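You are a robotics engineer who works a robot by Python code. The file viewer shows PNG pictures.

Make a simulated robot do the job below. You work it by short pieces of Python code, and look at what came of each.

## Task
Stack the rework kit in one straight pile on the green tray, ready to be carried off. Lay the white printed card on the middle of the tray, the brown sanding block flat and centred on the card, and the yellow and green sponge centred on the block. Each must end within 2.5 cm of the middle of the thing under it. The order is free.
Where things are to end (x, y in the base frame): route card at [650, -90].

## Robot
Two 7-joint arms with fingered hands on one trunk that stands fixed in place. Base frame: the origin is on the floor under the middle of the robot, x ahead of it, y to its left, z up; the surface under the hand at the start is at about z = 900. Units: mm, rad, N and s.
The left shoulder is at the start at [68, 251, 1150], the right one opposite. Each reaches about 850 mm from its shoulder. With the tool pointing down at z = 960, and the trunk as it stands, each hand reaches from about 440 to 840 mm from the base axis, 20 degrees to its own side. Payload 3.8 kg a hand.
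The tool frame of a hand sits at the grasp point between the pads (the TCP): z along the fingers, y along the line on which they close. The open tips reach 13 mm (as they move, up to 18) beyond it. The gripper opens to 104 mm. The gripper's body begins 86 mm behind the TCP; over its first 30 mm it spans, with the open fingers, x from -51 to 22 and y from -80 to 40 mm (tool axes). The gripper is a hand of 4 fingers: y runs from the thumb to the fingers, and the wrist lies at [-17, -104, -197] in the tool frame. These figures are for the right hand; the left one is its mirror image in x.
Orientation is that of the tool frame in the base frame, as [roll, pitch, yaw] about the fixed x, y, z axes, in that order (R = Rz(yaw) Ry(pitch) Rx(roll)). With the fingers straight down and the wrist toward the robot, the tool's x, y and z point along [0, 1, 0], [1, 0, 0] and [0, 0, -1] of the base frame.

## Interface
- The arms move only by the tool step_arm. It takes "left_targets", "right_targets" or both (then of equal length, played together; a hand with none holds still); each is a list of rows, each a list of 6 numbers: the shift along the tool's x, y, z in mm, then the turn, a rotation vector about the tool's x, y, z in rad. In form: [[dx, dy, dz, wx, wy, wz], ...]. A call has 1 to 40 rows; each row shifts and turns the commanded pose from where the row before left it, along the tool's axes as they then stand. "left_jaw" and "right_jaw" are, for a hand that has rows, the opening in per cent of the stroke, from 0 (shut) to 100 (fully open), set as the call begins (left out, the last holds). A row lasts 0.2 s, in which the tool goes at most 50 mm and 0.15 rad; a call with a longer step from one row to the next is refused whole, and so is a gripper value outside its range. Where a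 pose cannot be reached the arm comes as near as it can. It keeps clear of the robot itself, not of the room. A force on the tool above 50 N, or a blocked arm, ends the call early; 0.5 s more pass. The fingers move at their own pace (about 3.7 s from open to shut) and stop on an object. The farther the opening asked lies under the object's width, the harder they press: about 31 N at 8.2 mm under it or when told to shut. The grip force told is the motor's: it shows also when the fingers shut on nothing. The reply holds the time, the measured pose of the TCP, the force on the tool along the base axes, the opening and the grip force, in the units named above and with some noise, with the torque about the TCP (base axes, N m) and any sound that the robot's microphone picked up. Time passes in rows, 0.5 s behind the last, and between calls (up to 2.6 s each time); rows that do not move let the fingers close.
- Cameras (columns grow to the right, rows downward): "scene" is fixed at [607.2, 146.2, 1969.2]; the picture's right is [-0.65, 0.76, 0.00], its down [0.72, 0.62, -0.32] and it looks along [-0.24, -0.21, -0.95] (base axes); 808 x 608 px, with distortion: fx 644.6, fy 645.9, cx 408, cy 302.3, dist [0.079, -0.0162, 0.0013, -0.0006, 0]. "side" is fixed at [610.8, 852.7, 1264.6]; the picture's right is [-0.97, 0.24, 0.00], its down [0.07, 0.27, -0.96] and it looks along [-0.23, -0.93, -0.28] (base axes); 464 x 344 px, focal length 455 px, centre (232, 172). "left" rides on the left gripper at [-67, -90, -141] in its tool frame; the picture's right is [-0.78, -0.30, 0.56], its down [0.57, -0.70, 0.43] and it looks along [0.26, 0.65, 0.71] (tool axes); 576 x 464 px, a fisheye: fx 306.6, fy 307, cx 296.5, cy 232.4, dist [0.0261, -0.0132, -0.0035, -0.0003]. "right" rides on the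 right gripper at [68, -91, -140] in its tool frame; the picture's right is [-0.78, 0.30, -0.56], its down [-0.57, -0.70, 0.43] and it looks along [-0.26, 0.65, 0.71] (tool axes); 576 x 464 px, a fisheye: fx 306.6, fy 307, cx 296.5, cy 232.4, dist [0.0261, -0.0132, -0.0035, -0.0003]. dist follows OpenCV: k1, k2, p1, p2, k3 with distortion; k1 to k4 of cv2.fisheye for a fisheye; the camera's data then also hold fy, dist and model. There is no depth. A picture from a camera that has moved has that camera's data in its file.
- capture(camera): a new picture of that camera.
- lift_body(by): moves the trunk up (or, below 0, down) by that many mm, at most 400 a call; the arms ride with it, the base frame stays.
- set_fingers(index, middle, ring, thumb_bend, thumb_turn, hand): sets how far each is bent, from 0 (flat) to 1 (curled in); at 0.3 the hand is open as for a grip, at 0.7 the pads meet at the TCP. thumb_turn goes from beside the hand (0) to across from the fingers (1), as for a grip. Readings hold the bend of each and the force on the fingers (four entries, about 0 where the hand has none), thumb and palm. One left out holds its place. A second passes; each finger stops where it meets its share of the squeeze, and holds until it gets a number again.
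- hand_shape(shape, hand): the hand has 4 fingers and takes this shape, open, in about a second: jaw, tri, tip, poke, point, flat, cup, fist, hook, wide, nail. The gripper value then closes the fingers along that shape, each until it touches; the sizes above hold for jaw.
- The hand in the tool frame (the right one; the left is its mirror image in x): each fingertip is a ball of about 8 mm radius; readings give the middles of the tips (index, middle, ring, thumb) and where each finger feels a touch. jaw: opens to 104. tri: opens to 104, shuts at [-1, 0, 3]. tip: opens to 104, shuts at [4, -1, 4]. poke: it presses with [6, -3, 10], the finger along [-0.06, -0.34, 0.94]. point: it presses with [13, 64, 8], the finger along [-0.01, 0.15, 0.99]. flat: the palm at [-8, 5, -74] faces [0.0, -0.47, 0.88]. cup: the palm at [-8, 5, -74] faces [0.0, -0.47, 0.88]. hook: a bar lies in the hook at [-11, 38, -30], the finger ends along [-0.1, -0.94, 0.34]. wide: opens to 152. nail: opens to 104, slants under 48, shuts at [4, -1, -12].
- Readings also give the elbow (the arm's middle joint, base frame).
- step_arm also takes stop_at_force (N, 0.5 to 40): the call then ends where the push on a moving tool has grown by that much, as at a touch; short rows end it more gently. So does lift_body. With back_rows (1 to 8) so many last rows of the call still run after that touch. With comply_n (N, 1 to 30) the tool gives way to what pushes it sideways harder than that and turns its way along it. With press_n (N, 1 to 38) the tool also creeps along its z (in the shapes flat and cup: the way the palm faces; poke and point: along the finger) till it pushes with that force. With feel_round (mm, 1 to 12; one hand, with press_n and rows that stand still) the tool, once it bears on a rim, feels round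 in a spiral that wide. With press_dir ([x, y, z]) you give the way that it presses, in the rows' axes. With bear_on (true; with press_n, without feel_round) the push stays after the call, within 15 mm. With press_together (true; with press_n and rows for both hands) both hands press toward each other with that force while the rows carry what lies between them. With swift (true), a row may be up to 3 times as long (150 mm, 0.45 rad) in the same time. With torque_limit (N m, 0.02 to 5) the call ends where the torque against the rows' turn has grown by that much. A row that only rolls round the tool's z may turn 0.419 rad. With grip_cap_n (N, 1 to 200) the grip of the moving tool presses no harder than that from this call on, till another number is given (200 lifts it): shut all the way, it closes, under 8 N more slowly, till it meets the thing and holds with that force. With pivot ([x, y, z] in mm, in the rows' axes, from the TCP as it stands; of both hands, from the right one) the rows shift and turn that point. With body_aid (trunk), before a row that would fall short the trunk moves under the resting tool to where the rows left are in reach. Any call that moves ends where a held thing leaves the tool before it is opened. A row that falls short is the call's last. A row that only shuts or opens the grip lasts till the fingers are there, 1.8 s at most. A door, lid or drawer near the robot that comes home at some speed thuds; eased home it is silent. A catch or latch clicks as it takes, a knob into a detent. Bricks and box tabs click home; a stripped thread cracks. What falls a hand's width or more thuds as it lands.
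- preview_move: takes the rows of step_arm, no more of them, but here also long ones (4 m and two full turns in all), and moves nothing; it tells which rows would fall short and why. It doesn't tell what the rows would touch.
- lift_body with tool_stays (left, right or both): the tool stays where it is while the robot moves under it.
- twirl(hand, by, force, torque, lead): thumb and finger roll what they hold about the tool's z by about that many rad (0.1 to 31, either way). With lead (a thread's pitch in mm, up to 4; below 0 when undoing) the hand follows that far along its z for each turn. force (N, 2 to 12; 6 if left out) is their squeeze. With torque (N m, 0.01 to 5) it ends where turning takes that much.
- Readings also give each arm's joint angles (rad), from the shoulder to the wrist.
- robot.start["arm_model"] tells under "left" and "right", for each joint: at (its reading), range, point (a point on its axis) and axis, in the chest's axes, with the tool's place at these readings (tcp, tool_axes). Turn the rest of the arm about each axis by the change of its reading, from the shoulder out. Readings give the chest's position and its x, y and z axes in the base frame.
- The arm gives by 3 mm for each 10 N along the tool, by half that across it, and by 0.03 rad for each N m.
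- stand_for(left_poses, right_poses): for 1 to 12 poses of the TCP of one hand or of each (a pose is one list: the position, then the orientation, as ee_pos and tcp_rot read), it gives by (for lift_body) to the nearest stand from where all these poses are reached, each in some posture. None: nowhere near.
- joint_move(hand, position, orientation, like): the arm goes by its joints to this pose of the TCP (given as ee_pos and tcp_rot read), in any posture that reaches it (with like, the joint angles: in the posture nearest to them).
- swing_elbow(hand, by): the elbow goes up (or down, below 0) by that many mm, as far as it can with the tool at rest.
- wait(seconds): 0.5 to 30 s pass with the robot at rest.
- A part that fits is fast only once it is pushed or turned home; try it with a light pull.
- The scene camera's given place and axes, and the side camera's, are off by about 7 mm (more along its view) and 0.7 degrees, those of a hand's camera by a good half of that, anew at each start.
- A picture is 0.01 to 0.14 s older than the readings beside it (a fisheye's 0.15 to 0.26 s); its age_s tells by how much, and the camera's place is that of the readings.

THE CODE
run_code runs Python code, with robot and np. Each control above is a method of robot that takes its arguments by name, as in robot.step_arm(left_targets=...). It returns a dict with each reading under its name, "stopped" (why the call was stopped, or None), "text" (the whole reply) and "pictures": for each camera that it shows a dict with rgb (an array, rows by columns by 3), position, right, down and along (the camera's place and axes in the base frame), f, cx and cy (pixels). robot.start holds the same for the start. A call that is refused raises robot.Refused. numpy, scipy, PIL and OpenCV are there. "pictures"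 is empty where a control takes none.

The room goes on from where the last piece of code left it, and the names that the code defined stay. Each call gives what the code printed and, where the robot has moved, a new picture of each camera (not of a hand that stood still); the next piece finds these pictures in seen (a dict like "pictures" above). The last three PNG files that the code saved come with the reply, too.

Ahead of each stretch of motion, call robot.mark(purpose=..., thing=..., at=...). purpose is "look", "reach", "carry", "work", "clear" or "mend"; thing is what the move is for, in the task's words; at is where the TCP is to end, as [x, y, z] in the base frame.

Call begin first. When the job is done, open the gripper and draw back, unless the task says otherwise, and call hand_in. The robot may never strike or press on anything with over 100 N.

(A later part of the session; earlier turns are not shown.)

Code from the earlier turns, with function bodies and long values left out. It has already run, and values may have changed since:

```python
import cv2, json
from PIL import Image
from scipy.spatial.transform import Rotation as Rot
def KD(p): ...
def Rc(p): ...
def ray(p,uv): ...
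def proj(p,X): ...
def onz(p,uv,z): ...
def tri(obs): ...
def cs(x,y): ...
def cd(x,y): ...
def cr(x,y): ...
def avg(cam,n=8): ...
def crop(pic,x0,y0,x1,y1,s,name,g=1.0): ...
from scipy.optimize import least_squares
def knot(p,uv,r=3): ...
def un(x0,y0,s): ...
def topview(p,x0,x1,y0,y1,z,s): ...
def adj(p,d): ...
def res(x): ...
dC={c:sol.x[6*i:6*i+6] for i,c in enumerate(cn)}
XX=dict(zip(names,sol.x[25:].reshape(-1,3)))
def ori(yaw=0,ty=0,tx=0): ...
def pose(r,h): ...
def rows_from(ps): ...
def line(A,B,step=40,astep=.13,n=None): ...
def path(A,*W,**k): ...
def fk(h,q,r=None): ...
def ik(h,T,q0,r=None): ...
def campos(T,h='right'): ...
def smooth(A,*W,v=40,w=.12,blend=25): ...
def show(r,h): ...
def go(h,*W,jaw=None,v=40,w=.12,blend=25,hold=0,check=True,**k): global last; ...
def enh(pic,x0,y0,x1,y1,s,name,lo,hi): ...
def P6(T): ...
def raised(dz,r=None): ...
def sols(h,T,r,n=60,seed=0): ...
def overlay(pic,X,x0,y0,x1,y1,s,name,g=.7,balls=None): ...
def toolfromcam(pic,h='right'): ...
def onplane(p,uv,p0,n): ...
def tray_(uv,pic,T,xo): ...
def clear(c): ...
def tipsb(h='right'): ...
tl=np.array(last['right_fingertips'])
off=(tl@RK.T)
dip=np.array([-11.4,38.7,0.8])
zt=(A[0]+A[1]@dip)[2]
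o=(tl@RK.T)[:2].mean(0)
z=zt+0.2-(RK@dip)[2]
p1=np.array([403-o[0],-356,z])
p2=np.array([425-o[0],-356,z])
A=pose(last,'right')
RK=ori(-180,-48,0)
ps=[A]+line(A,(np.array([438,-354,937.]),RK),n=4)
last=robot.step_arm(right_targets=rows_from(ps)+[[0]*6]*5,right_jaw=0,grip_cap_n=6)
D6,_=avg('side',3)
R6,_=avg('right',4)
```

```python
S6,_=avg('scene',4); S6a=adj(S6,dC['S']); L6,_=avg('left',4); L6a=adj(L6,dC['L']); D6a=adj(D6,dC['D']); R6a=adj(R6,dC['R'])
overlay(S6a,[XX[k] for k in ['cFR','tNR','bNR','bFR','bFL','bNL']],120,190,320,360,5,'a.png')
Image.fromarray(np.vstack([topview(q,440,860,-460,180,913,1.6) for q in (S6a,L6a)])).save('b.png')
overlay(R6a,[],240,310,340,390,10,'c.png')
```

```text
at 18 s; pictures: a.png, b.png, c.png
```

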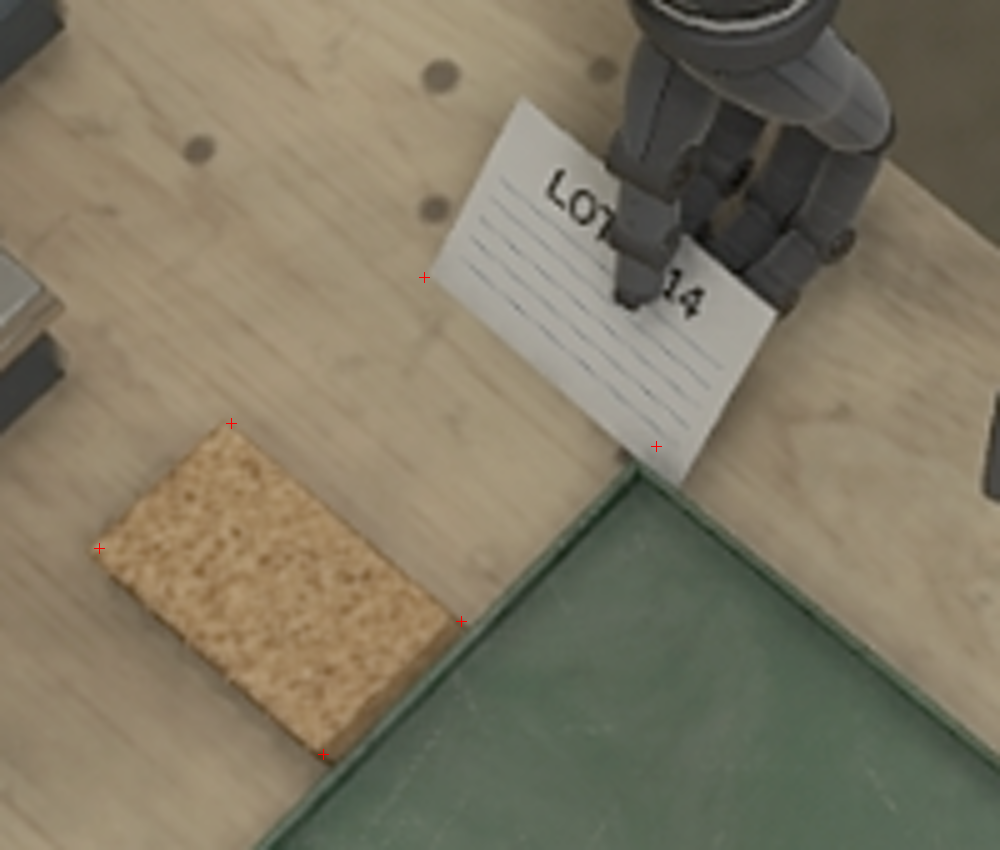

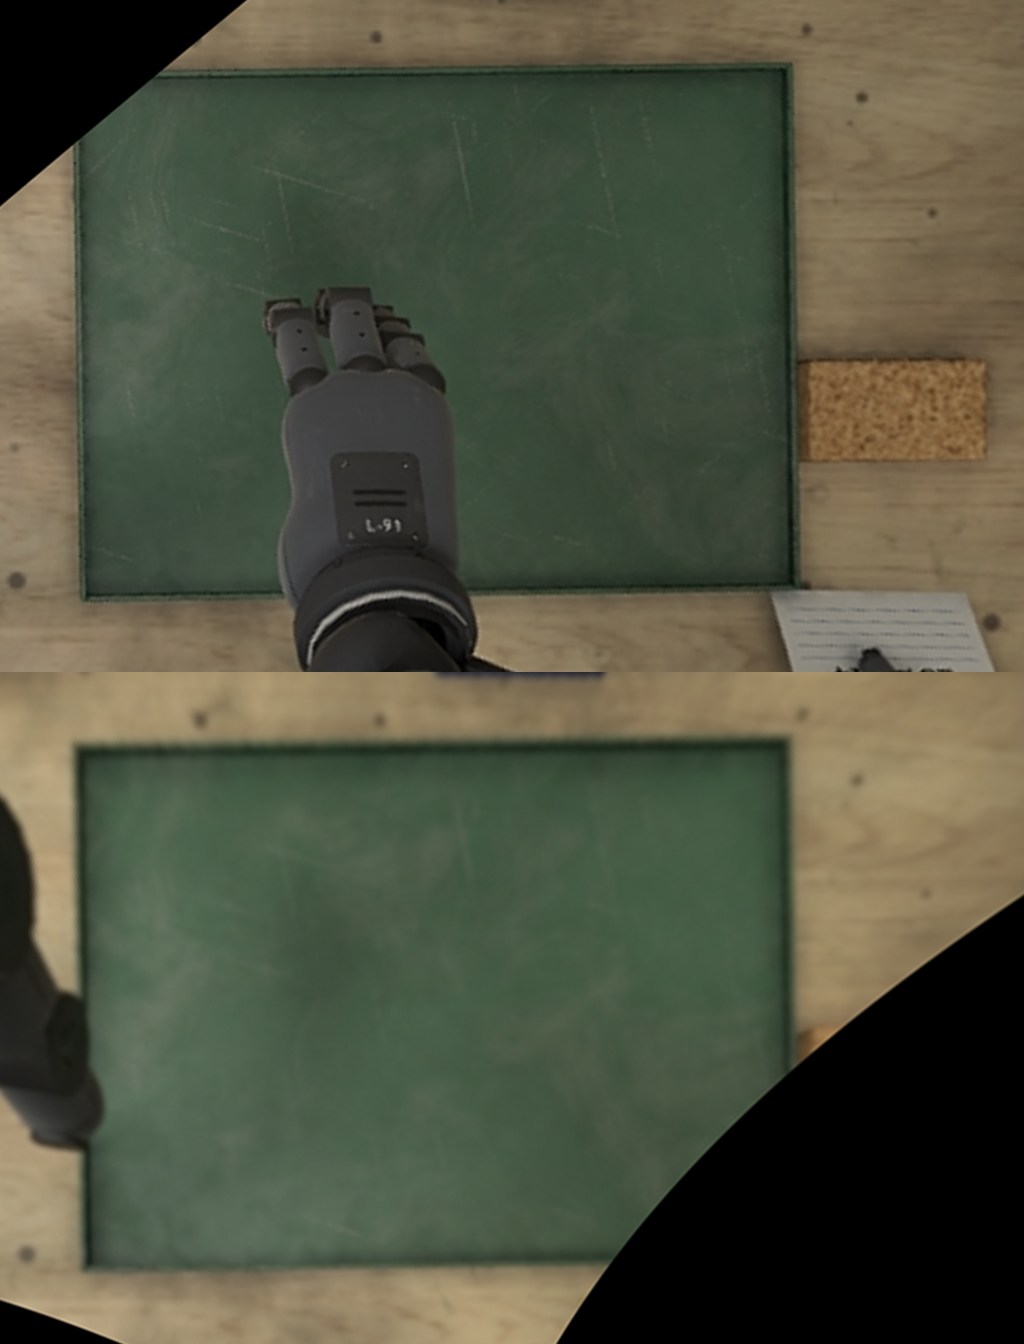

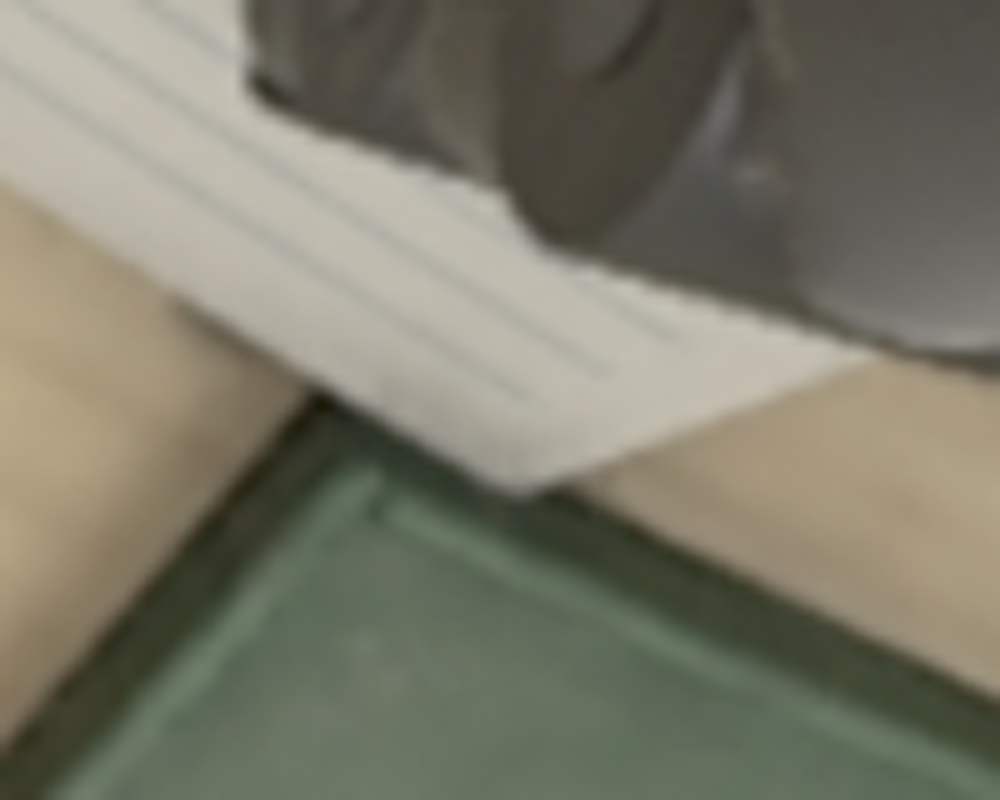

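```python
robot.mark(purpose='reach',thing='yellow and green sponge',at=[470,258,985])
go('left',((470,258,985),ori()),jaw=86)
robot.mark(purpose='carry',thing='white printed card',at=[640,-78,955])
RP=ori(-180,-52,0)
go('right',((431,-355,946),RK),((435,-352,985),RK),((625,-98,985),RP),((640,-78,955),RP),v=32,blend=16)
print(last.get('right_touch'))
```

```text
stopped None t 21.4
  ee_pos [469.3, 260.9, 989.1]
  tcp_rot [-3.14, -0.002, 1.573]
  ft_force [0.7, -0.4, -0.3]
  opening 89.4
  finger_force 0.1
  bend [0.36, 0.36, 0.35, 0.36, 0.98]
  finger forces [0.1, 0.0, 0.0, 0.1, 0.0, 0.0]
  fingertips [[-11.8, 52.6, 4.4], [10.9, 52.9, 4.0], [34.0, 53.1, 0.0], [0.7, -54.3, 2.6]]
  joint angles [1.421, 1.143, -1.115, 2.339, 1.037, -1.524, 1.122]
  tips base [[521.9, 249.2, 984.6], [522.2, 271.9, 985.0], [522.3, 295.0, 989.1], [415.0, 261.5, 986.6]] chest [51.2, -1.2, 1151.4]
stopped None t 25.4
  ee_pos [639.1, -82.2, 955.5]
  tcp_rot [-2.237, 0.003, -1.572]
  ft_force [0.5, -0.9, 0.6]
  opening 0.1
  finger_force 6.4
  bend [0.7, 0.7, 0.71, 0.7, 1.0]
  finger forces [4.0, 2.3, 0.6, 0.0, 6.7, 0.1]
  fingertips [[7.4, 7.8, 3.5], [-11.3, 5.6, 4.0], [-29.7, 4.9, 0.1], [0.0, -8.7, 2.6]]
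  joint angles [1.911, 0.274, -1.854, 1.403, -1.569, 1.267, 1.136]
  tips base [[637.0, -89.6, 947.2], [638.8, -70.9, 948.7], [636.2, -52.5, 951.7], [646.5, -82.2, 960.7]] chest [52.5, 0.7, 1151.4]
[[8.5, 2.1, 4.1], [-11.5, 0.0, 4.0], [-29.1, -1.0, -1.4], [-1.2, -1.0, 4.1]]
at 25 s; pictures: scene, right, left, side
```

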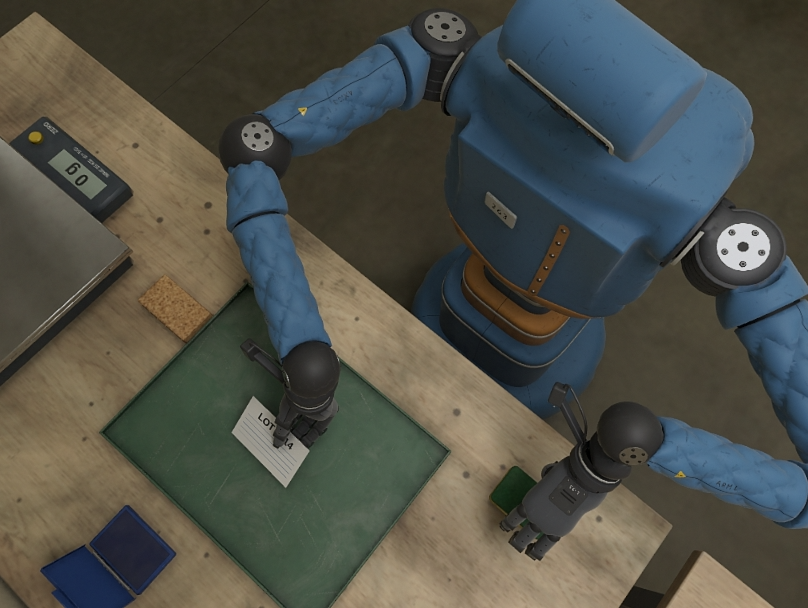

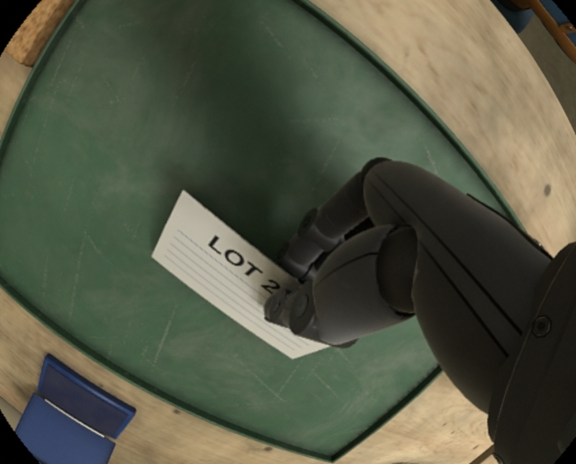

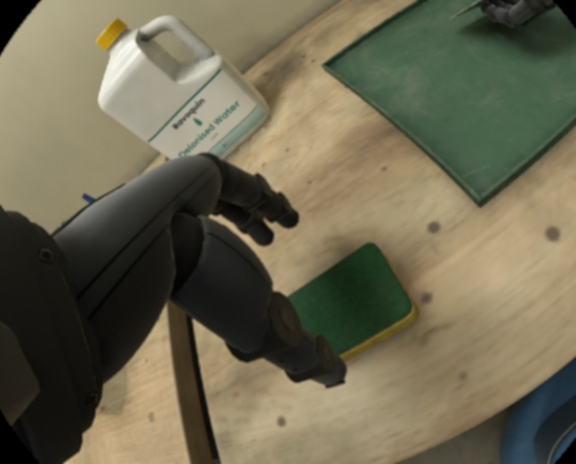

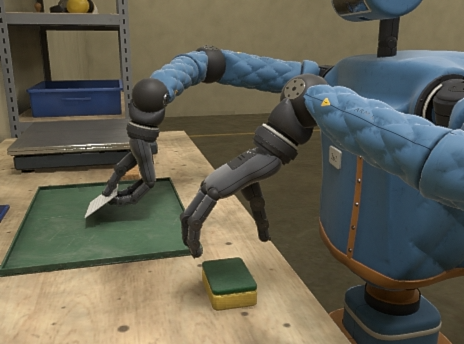

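```python
S7,_=avg('scene',3); D7,_=avg('side',3); R7,_=avg('right',4)
S7=adj(S7,dC['S']); D7=adj(D7,dC['D']); T7=toolfromcam(R7); R7=adj(R7,dC['R']); print(T7[0])
overlay(S7,[],220,380,340,500,8,'a.png')
overlay(D7,[],70,150,170,230,10,'b.png',balls=tipsb())
overlay(R7,[],140,175,350,375,5,'c.png')
```

```text
[640.5 -79.8 955.4]
at 25 s; pictures: a.png, b.png, c.png
```

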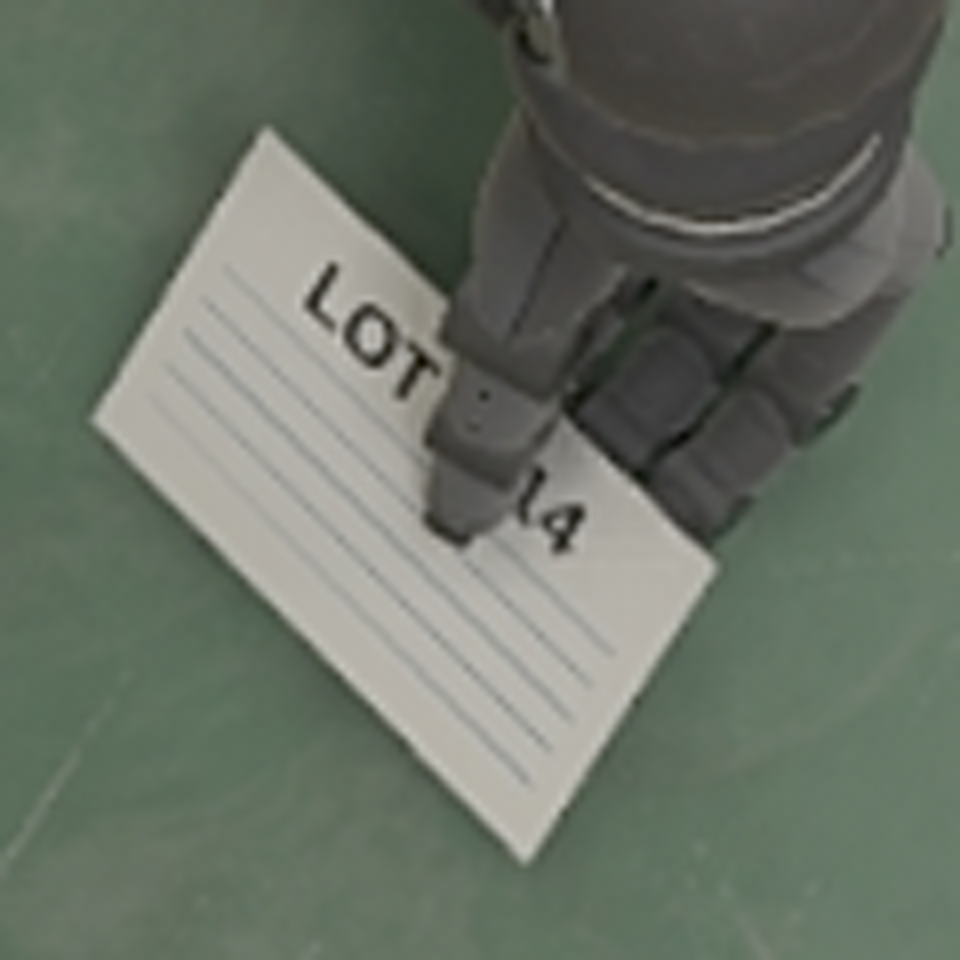

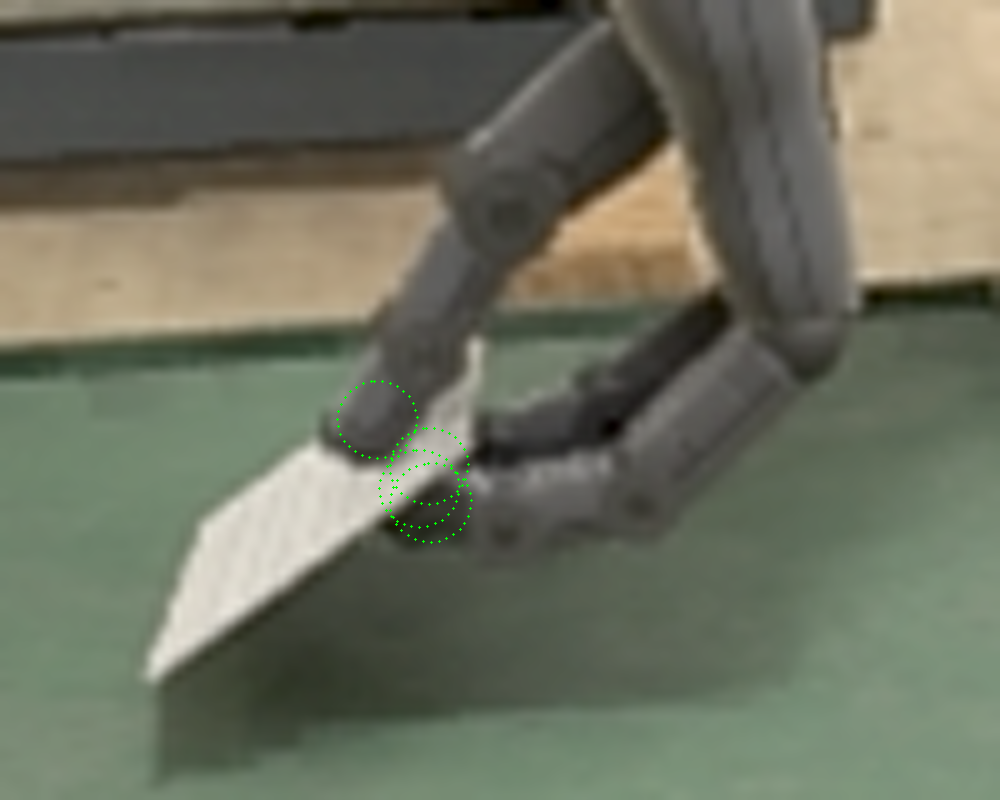

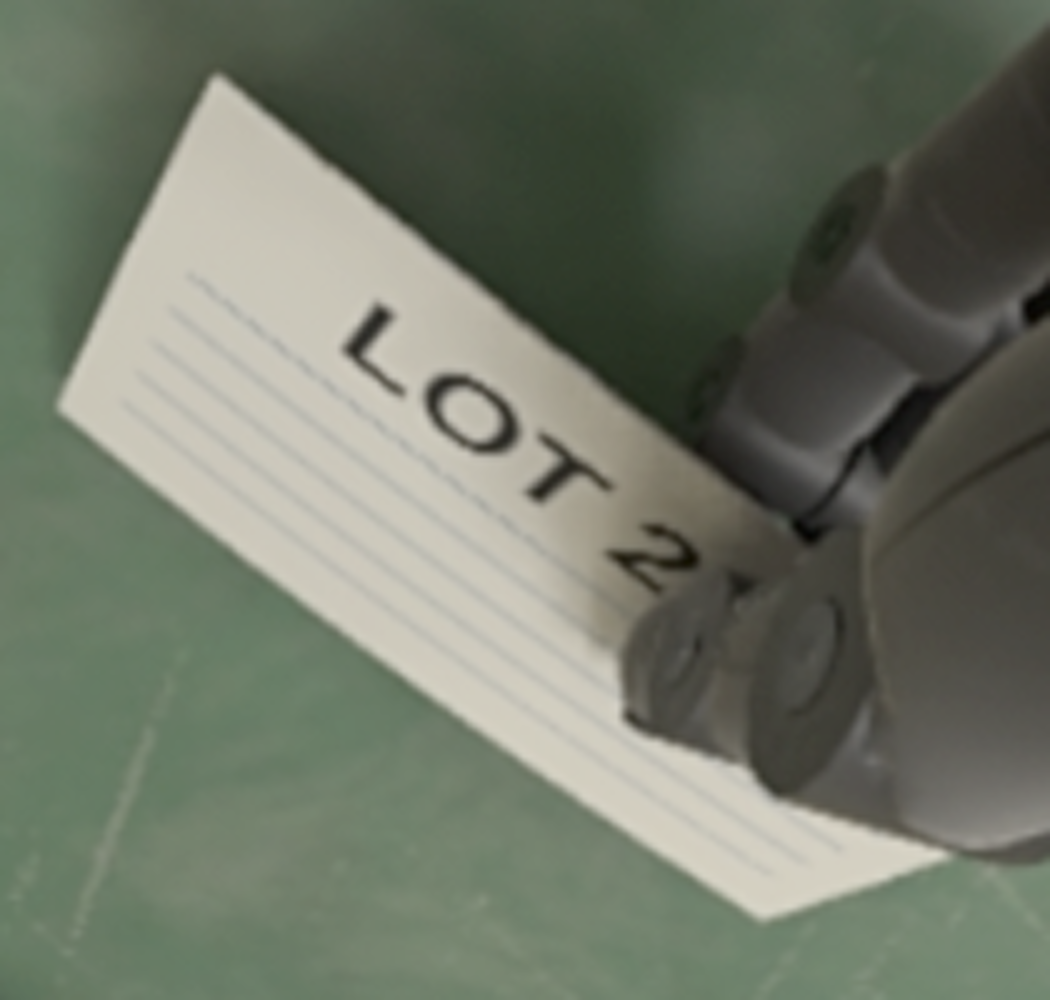

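```python
u1=un(220,380,8);u2=un(70,150,10);u3=un(140,175,5)
CM={'NR':[-38,-63.5,0],'NL':[-38,63.5,0],'FR':[38,-63.5,0],'FL':[38,63.5,0]}
ob=[('NR',S7,u1(266,123),1),('NL',S7,u1(720,567),1),('FR',S7,u1(89,421),1),('FL',S7,u1(526,869),1),
('NR',D7,u2(482,333),.7),('NL',D7,u2(473,432),.4),('FR',D7,u2(203,522),1),('FL',D7,u2(141,689),1),
('NR',R7,u3(217,69),.3),('FR',R7,u3(55,408),.3),('FL',R7,u3(763,922),.3)]
def f(x):
    R=Rot.from_rotvec(x[3:]).as_matrix(); return np.concatenate([(proj(p,x[:3]+R@CM[k])[0]-uv)*w for k,p,uv,w in ob])
s=least_squares(f,[660,-92,940,0,.7,0],x_scale=[1,1,1,.01,.01,.01]); cR=Rot.from_rotvec(s.x[3:]).as_matrix(); cp=s.x[:3]
print(cp,s.fun,Rot.from_matrix(cR).as_euler('yxz',degrees=True))
for k in CM: print(k,cp+cR@CM[k])
Tm=((T7[0]+pose(last,'right')[0])/2,T7[1])
Rin=Tm[1].T@cR; pin=Tm[1].T@(cp-Tm[0]); print('in tool',pin)
for ang in (30,35,40):
    Rd=Rot.from_euler('yz',[ang,1],degrees=True).as_matrix(); pd=np.array([690,-91,904.5])-Rd@[38,0,0]
    Rt=Rd@Rin.T; pt=pd-Rt@pin; print(ang,pt,Rot.from_matrix(Rt).as_euler('xyz').round(3).tolist(),pt+np.array(last['right_fingertips'])@Rt.T)
print('tray floor',tri([(S7,u1(110,705)),(R7,u3(150,740))]))
```

```text
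[658.7 -94.9 940. ] [-0.   0.5 -0.5 -0.2 -0.4 -0.5 -0.7 -1.3  0.2  0.  -0.3  1.3  0.   0.5
  0.4 -0.3  1.   1.   0.6  0.8  0.4  0.2] [32.2  5.1 -1.7]
NR [ 624.6 -159.   954.5]
NL [628.4 -32.6 965.8]
FR [ 689.  -157.3  914.2]
FL [692.8 -30.9 925.5]
in tool [13.9  0.5 24.4]
30 [637.  -77.2 936.9] [-2.199, -0.088, -1.528] [[635.6 -85.4 929.3]
 [636.5 -66.6 929.1]
 [632.9 -48.1 930.3]
 [644.2 -76.4 942.4]]
35 [640.  -77.2 941.4] [-2.286, -0.086, -1.52] [[637.9 -85.4 933.9]
 [638.8 -66.6 933.6]
 [635.4 -48.1 935.1]
 [647.6 -76.4 946.3]]
40 [643.4 -77.1 945.6] [-2.374, -0.083, -1.513] [[640.7 -85.3 938.3]
 [641.5 -66.5 937.9]
 [638.3 -48.1 939.7]
 [651.4 -76.3 949.8]]
tray floor (array([ 726.9, -118.2,  910.9]), array([4., 4.]))
at 25 s; pictures: none, as the robot has not moved
```

```python
Rd=Rot.from_euler('yz',[36,1],degrees=True).as_matrix(); pd=np.array([691,-91,904.])-Rd@[38,0,0]
Rt=Rd@Rin.T; pt=pd-Rt@pin
robot.mark(purpose='carry',thing='white printed card',at=[float(v) for v in pt])
last=robot.step_arm(right_targets=rows_from([Tm]+line(Tm,(pt,Rt),n=5)),stop_at_force=3); show(last,'right')
D8,_=avg('side',2); overlay(adj(D8,dC['D']),[[691,-27.5,903],[691,-154.5,903]],70,160,170,240,10,'a.png',balls=tipsb())
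```

```text
stopped None t 26.9
  ee_pos [640.1, -75.3, 942.3]
  tcp_rot [-2.299, -0.086, -1.521]
  ft_force [0.5, 0.4, 0.3]
  opening 0.1
  finger_force 5.5
  bend [0.7, 0.7, 0.71, 0.7, 1.0]
  finger forces [3.8, 2.3, 0.7, 0.0, 6.7, 0.0]
  fingertips [[7.4, 7.8, 3.5], [-11.3, 5.6, 4.0], [-29.7, 4.9, 0.1], [0.0, -8.7, 2.6]]
  joint angles [1.888, 0.195, -1.873, 1.295, -1.538, 1.339, 1.035]
  tips base [[637.9, -83.5, 934.8], [638.8, -64.7, 934.5], [635.5, -46.2, 936.0], [647.8, -74.5, 947.0]] chest [52.5, 0.8, 1151.4]
at 27 s; pictures: scene, right, side, a.png
```

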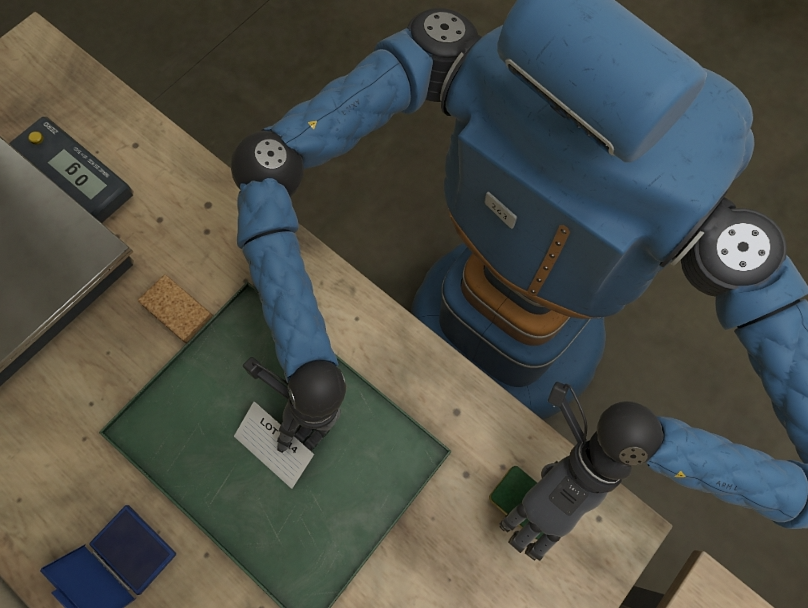

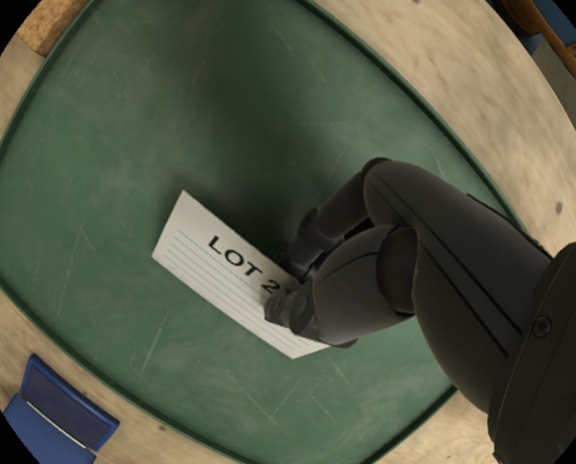

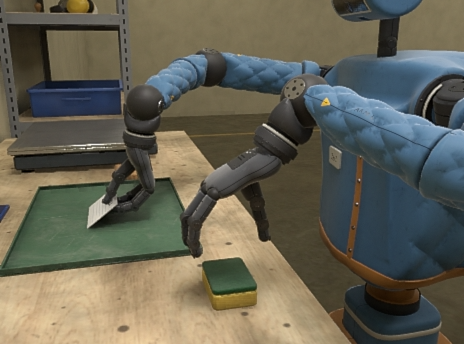

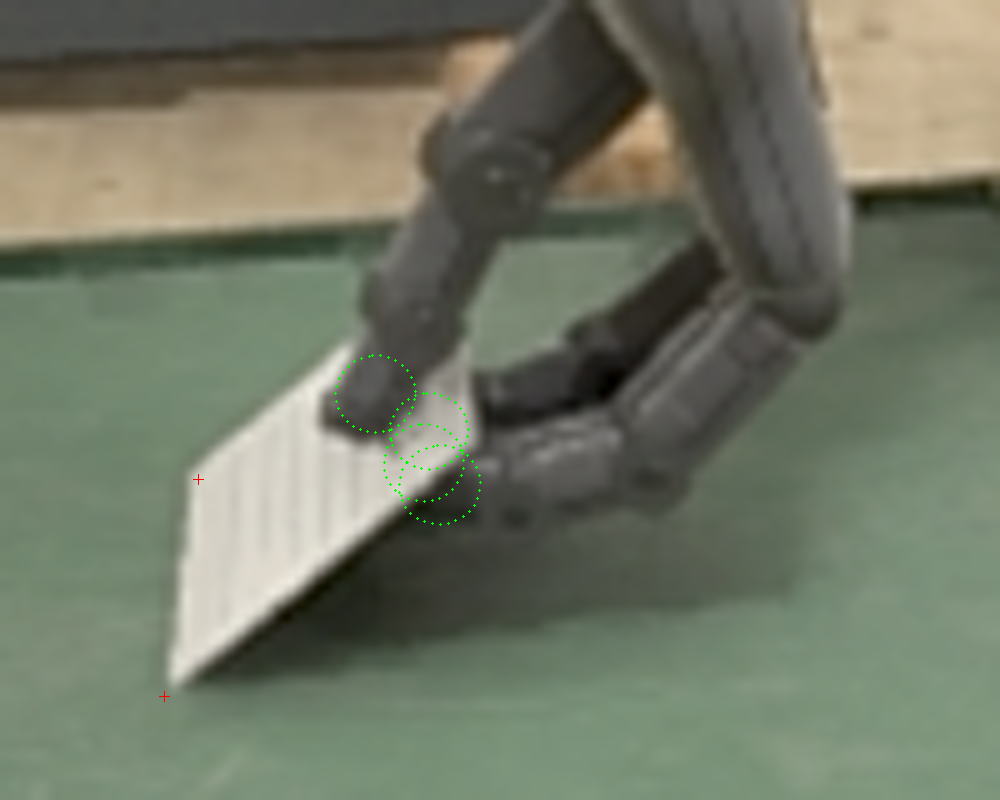

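```python
A=pose(last,'right'); ft=np.array([-1,15.5,4.5]); print(A[0]+A[1]@ft)
def tipT(x,z,dt):
    R=Rot.from_euler('y',dt,degrees=True).as_matrix()@A[1]; return (np.array([x,(A[0]+A[1]@ft)[1],z])-R@ft,R)
ps=[A,A,A,A,tipT(627,934,1),tipT(620,938,2),tipT(614,931,5),tipT(609,922,8),tipT(603,918.5,10),tipT(592,920,10)]
robot.mark(purpose='clear',thing='white printed card',at=[float(v) for v in ps[-1][0]])
last=robot.step_arm(right_targets=rows_from(ps),right_jaw=10); show(last,'right'); print([l for l in last['text'].split('\n') if 'sound' in l or 'heard' in l])
```

```text
[633.2 -75.9 927.7]
stopped None t 30.2
  ee_pos [603.1, -76.3, 933.4]
  tcp_rot [-2.479, -0.077, -1.503]
  ft_force [-1.6, -0.3, 0.3]
  opening 14.8
  finger_force 0.0
  bend [0.64, 0.64, 0.65, 0.64, 1.0]
  finger forces [0.1, 0.1, 0.0, 0.0, 0.0, 0.1]
  fingertips [[7.7, 15.9, 3.7], [-12.0, 14.7, 4.9], [-30.9, 15.0, -0.3], [-0.3, -16.1, 3.1]]
  joint angles [1.885, 0.197, -1.859, 1.295, -1.384, 1.436, 0.99]
  tips base [[593.5, -85.6, 921.3], [593.8, -65.9, 919.6], [589.1, -47.1, 922.1], [617.6, -74.4, 940.8]] chest [52.5, 1.0, 1151.4]
[]
at 30 s; pictures: scene, right, side
```

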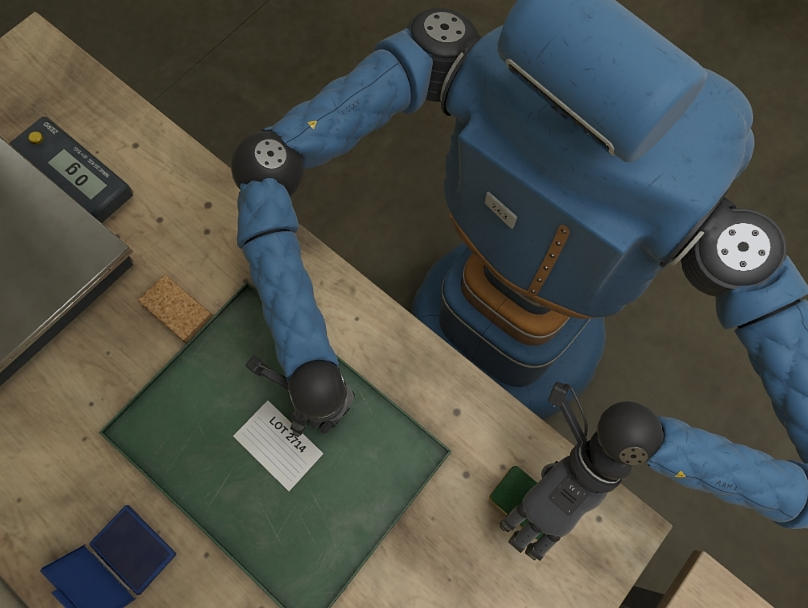

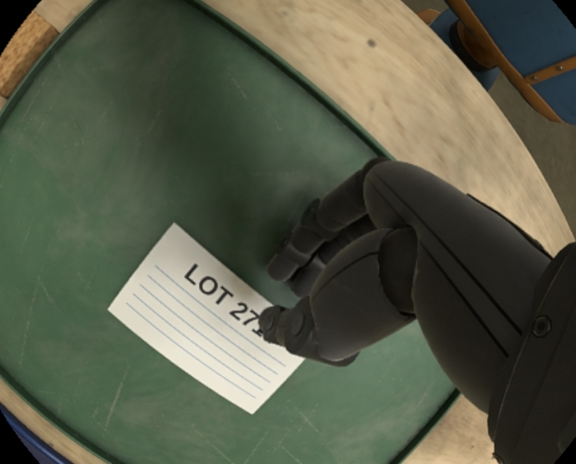

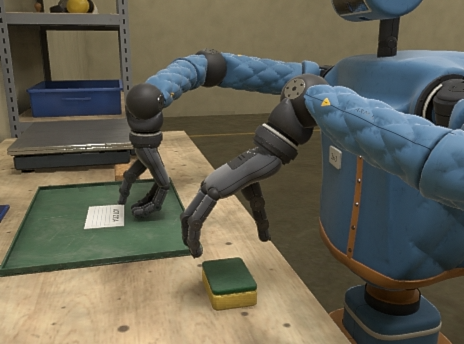

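```python
S9,_=avg('scene',3); D9,_=avg('side',3); S9=adj(S9,dC['S']); D9=adj(D9,dC['D'])
cc=[tri([(S9,a),(D9,b)])[0] for a,b in [((268,400.5),(123.8,204.5)),((323.5,452),(124,225)),((289,490.5),(83.5,227.5)),((233,436),(88.5,206.5))]]
print(np.array(cc),np.mean(cc,0))
def grid(p,x0,x1,y0,y1,z,s,marks=()):
    a=topview(p,x0,x1,y0,y1,z,s).copy()
    for x,y in marks: cv2.drawMarker(a,(int(round((y1-y)*s)),int(round((x1-x)*s))),(255,0,0),cv2.MARKER_CROSS,14,1)
    return a
Image.fromarray(grid(S9,580,720,-190,10,903.5,5,[(650,-90)])).save('a.png')
Image.fromarray(grid(S9,540,680,-470,-270,928,5,[(602,-373)])).save('b.png')
```

```text
[[ 615.4 -149.1  905.3]
 [ 616.9  -24.   905.9]
 [ 694.3  -24.8  908.2]
 [ 692.  -151.2  906.6]] [654.6 -87.3 906.5]
at 30 s; pictures: a.png, b.png
```

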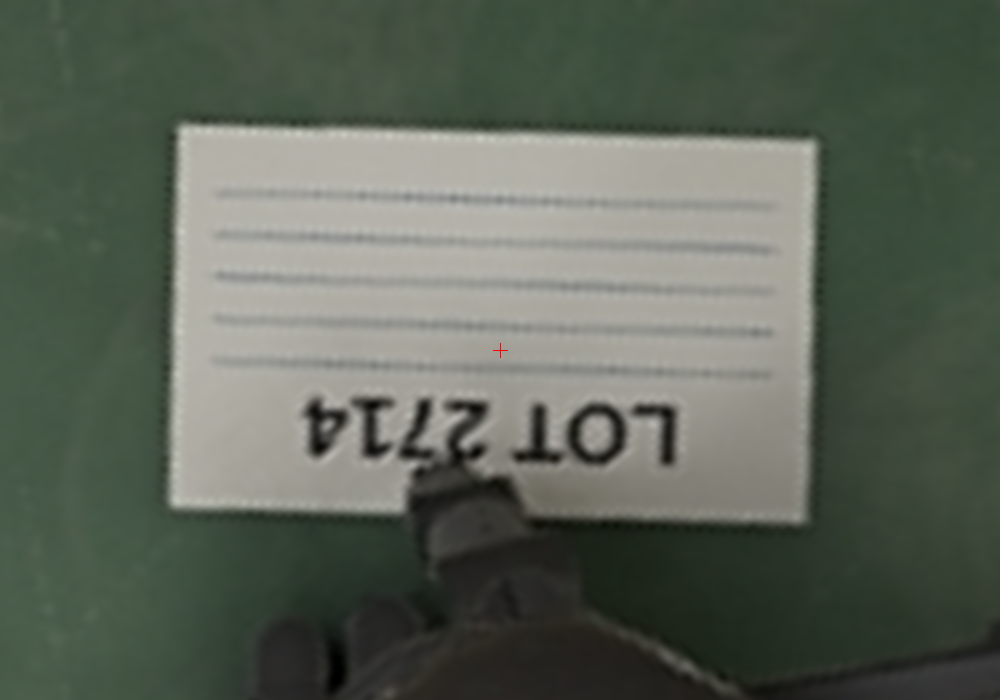

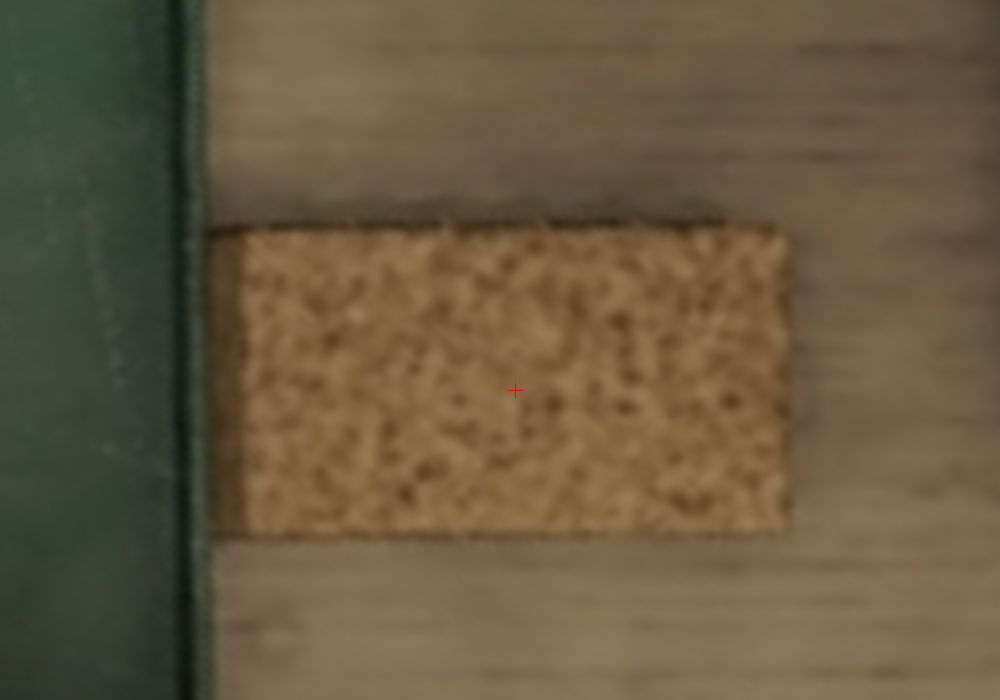

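```python
robot.mark(purpose='reach',thing='brown sanding block',at=[602,-369,962])
go('right',((597,-85,975),ori(-170,-35)),((590,-230,1000),ori(-90,-18)),((601,-362,988),ori(-12,-2)),((602,-369,962),ori(0,0)),jaw=58,w=.14,blend=50)
R10,_=avg('right',3); T10=toolfromcam(R10); print(T10[0]); R10=adj(R10,dC['R'])
bc=np.array([602.5,-374.5])
overlay(R10,[[bc[0]+a,bc[1]+b,z] for a in(-30,30) for b in(-55,55) for z in (900,928)],100,150,400,440,3,'a.png',balls=tipsb())
```

```text
stopped None t 36.1
  ee_pos [600.1, -368.2, 959.3]
  tcp_rot [3.135, 0.003, 1.566]
  ft_force [-0.6, 0.2, -0.1]
  opening 89.6
  finger_force 0.1
  bend [0.36, 0.36, 0.36, 0.37, 0.98]
  finger forces [0.0, 0.1, 0.1, 0.1, 0.1, 0.0]
  fingertips [[11.8, 51.8, 4.0], [-11.3, 51.9, 4.5], [-34.4, 51.9, -0.1], [-0.5, -53.7, 3.5]]
  joint angles [2.159, 1.08, -2.145, 1.752, -1.859, 0.867, -2.33]
  tips base [[652.0, -356.7, 955.6], [652.0, -379.8, 955.2], [651.8, -402.8, 959.8], [546.4, -368.5, 955.4]] chest [51.3, 0.0, 1149.5]
[ 598.7 -369.1  960.6]
at 36 s; pictures: scene, right, side, a.png
```

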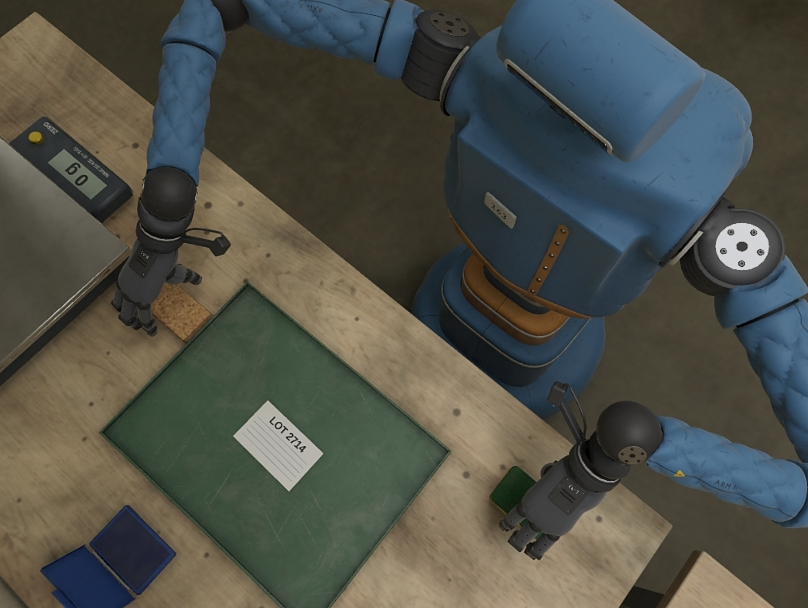

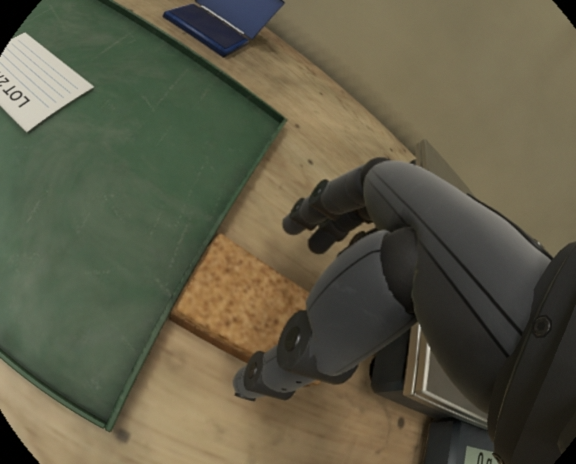

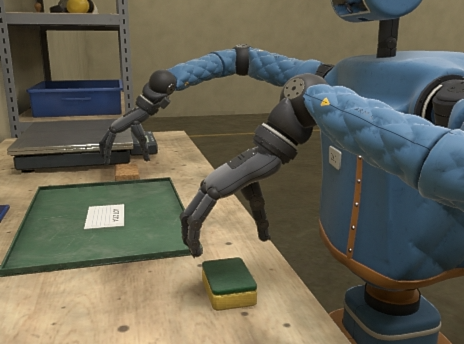

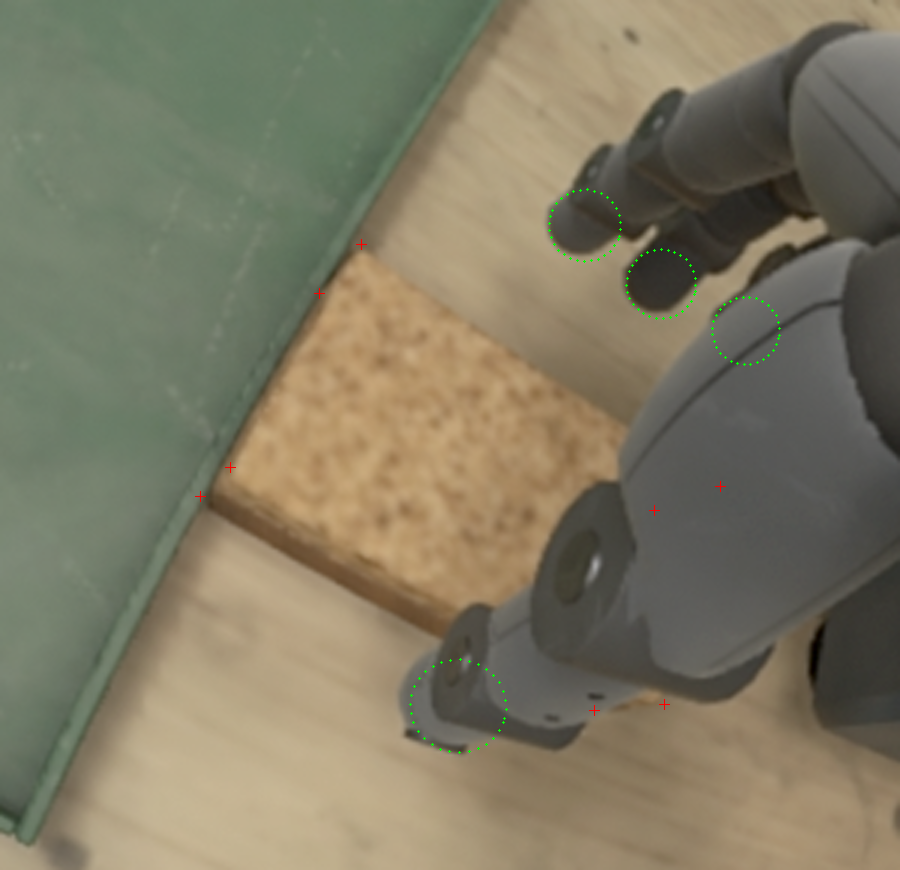

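```python
robot.mark(purpose='reach',thing='brown sanding block',at=[602,-370,919])
go('right',((602,-370,919),ori()),jaw=52,v=25)
last=robot.step_arm(right_targets=[[0]*6]*4,right_jaw=30,grip_cap_n=12); show(last,'right'); print(last.get('right_touch'))
Tg=pose(last,'right')
```

```text
stopped None t 37.2
  ee_pos [602.3, -370.8, 920.8]
  tcp_rot [3.141, -0.006, 1.573]
  ft_force [0.8, -0.5, -0.1]
  opening 80.5
  finger_force 0.0
  bend [0.4, 0.4, 0.39, 0.39, 0.99]
  finger forces [0.0, 0.0, 0.1, 0.1, 0.0, 0.0]
  fingertips [[10.8, 47.0, 4.6], [-10.4, 46.8, 3.9], [-33.6, 48.0, 0.1], [-0.5, -47.5, 3.6]]
  joint angles [2.068, 1.07, -2.155, 1.726, -1.915, 0.787, -2.302]
  tips base [[649.3, -359.9, 916.3], [649.1, -381.1, 916.9], [650.4, -404.3, 920.5], [554.8, -371.4, 917.2]] chest [51.4, 0.0, 1149.5]
stopped None t 38.8
  ee_pos [602.3, -371.0, 921.1]
  tcp_rot [3.141, -0.006, 1.573]
  ft_force [1.0, -1.1, -0.7]
  opening 56.7
  finger_force 12.1
  bend [0.48, 0.49, 0.48, 0.48, 1.0]
  finger forces [5.1, 5.2, 1.6, 0.1, 11.6, 0.0]
  fingertips [[10.0, 36.7, 3.8], [-11.0, 36.6, 4.6], [-32.9, 36.3, 0.8], [0.6, -37.8, 2.9]]
  joint angles [2.068, 1.07, -2.155, 1.726, -1.915, 0.787, -2.302]
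  tips base [[639.0, -360.9, 917.4], [638.9, -381.9, 916.5], [638.7, -403.8, 920.1], [564.5, -370.5, 918.2]] chest [51.4, -0.1, 1149.5]
[[9.9, 29.9, 3.7], [-10.5, 29.1, 3.5], [-33.2, 29.8, 1.2], [-0.8, -32.1, 2.9]]
at 39 s; pictures: scene, right, side
```

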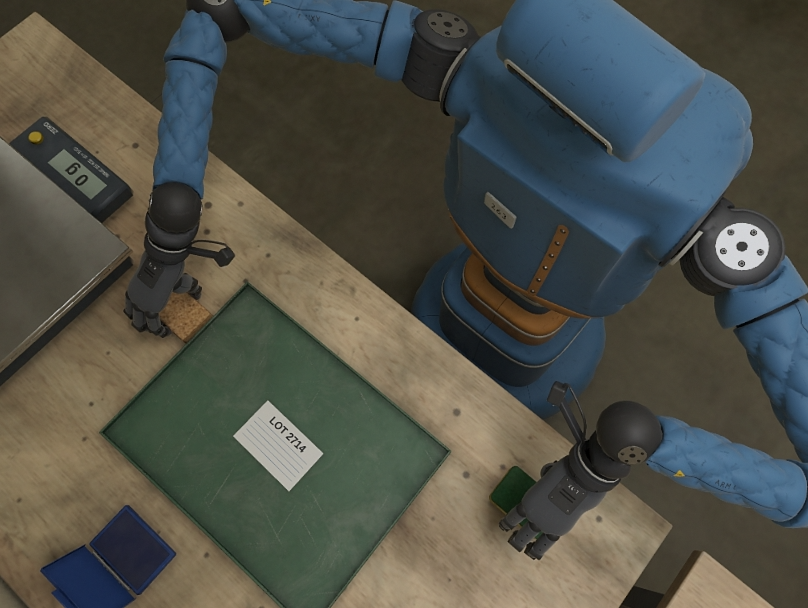

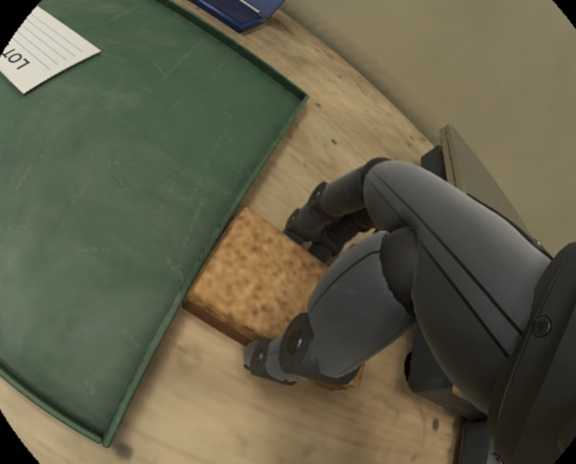

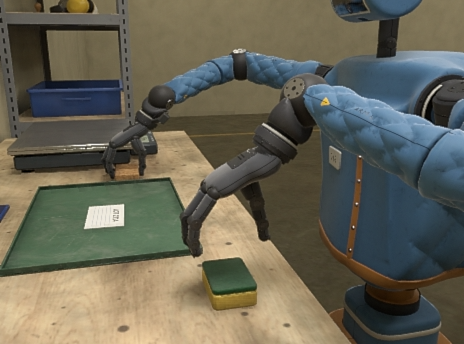

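```python
robot.mark(purpose='carry',thing='brown sanding block',at=[654,-85,926])
RB=Rot.from_euler('z',-1.4,degrees=True).as_matrix()@Tg[1]
go('right',((602,-376,975),Tg[1]),((651,-100,975),RB),((654.3,-85,938),RB),v=36,blend=24)
S11,_=avg('scene',2); D11,_=avg('side',2); R11,_=avg('right',3); T11=toolfromcam(R11); print(T11[0])
overlay(adj(S11,dC['S']),[],220,380,340,500,8,'a.png')
overlay(adj(D11,dC['D']),[],60,160,160,240,10,'b.png')
```

```text
stopped None t 42.3
  ee_pos [655.1, -83.9, 938.5]
  tcp_rot [-3.138, -0.003, 1.555]
  ft_force [-1.0, 0.7, -0.2]
  opening 56.7
  finger_force 12.0
  bend [0.48, 0.49, 0.48, 0.48, 1.0]
  finger forces [5.2, 4.9, 1.4, 0.0, 11.5, 0.0]
  fingertips [[10.0, 36.7, 3.8], [-11.0, 36.6, 4.6], [-32.9, 36.3, 0.8], [0.6, -37.8, 2.9]]
  joint angles [1.981, 0.325, -2.032, 1.459, -1.911, 0.991, -1.806]
  tips base [[691.9, -74.5, 934.6], [691.5, -95.5, 933.7], [690.9, -117.4, 937.5], [617.3, -82.7, 935.7]] chest [51.6, 0.4, 1152.6]
[652.6 -85.  939.4]
at 42 s; pictures: scene, right, side, a.png, b.png
```

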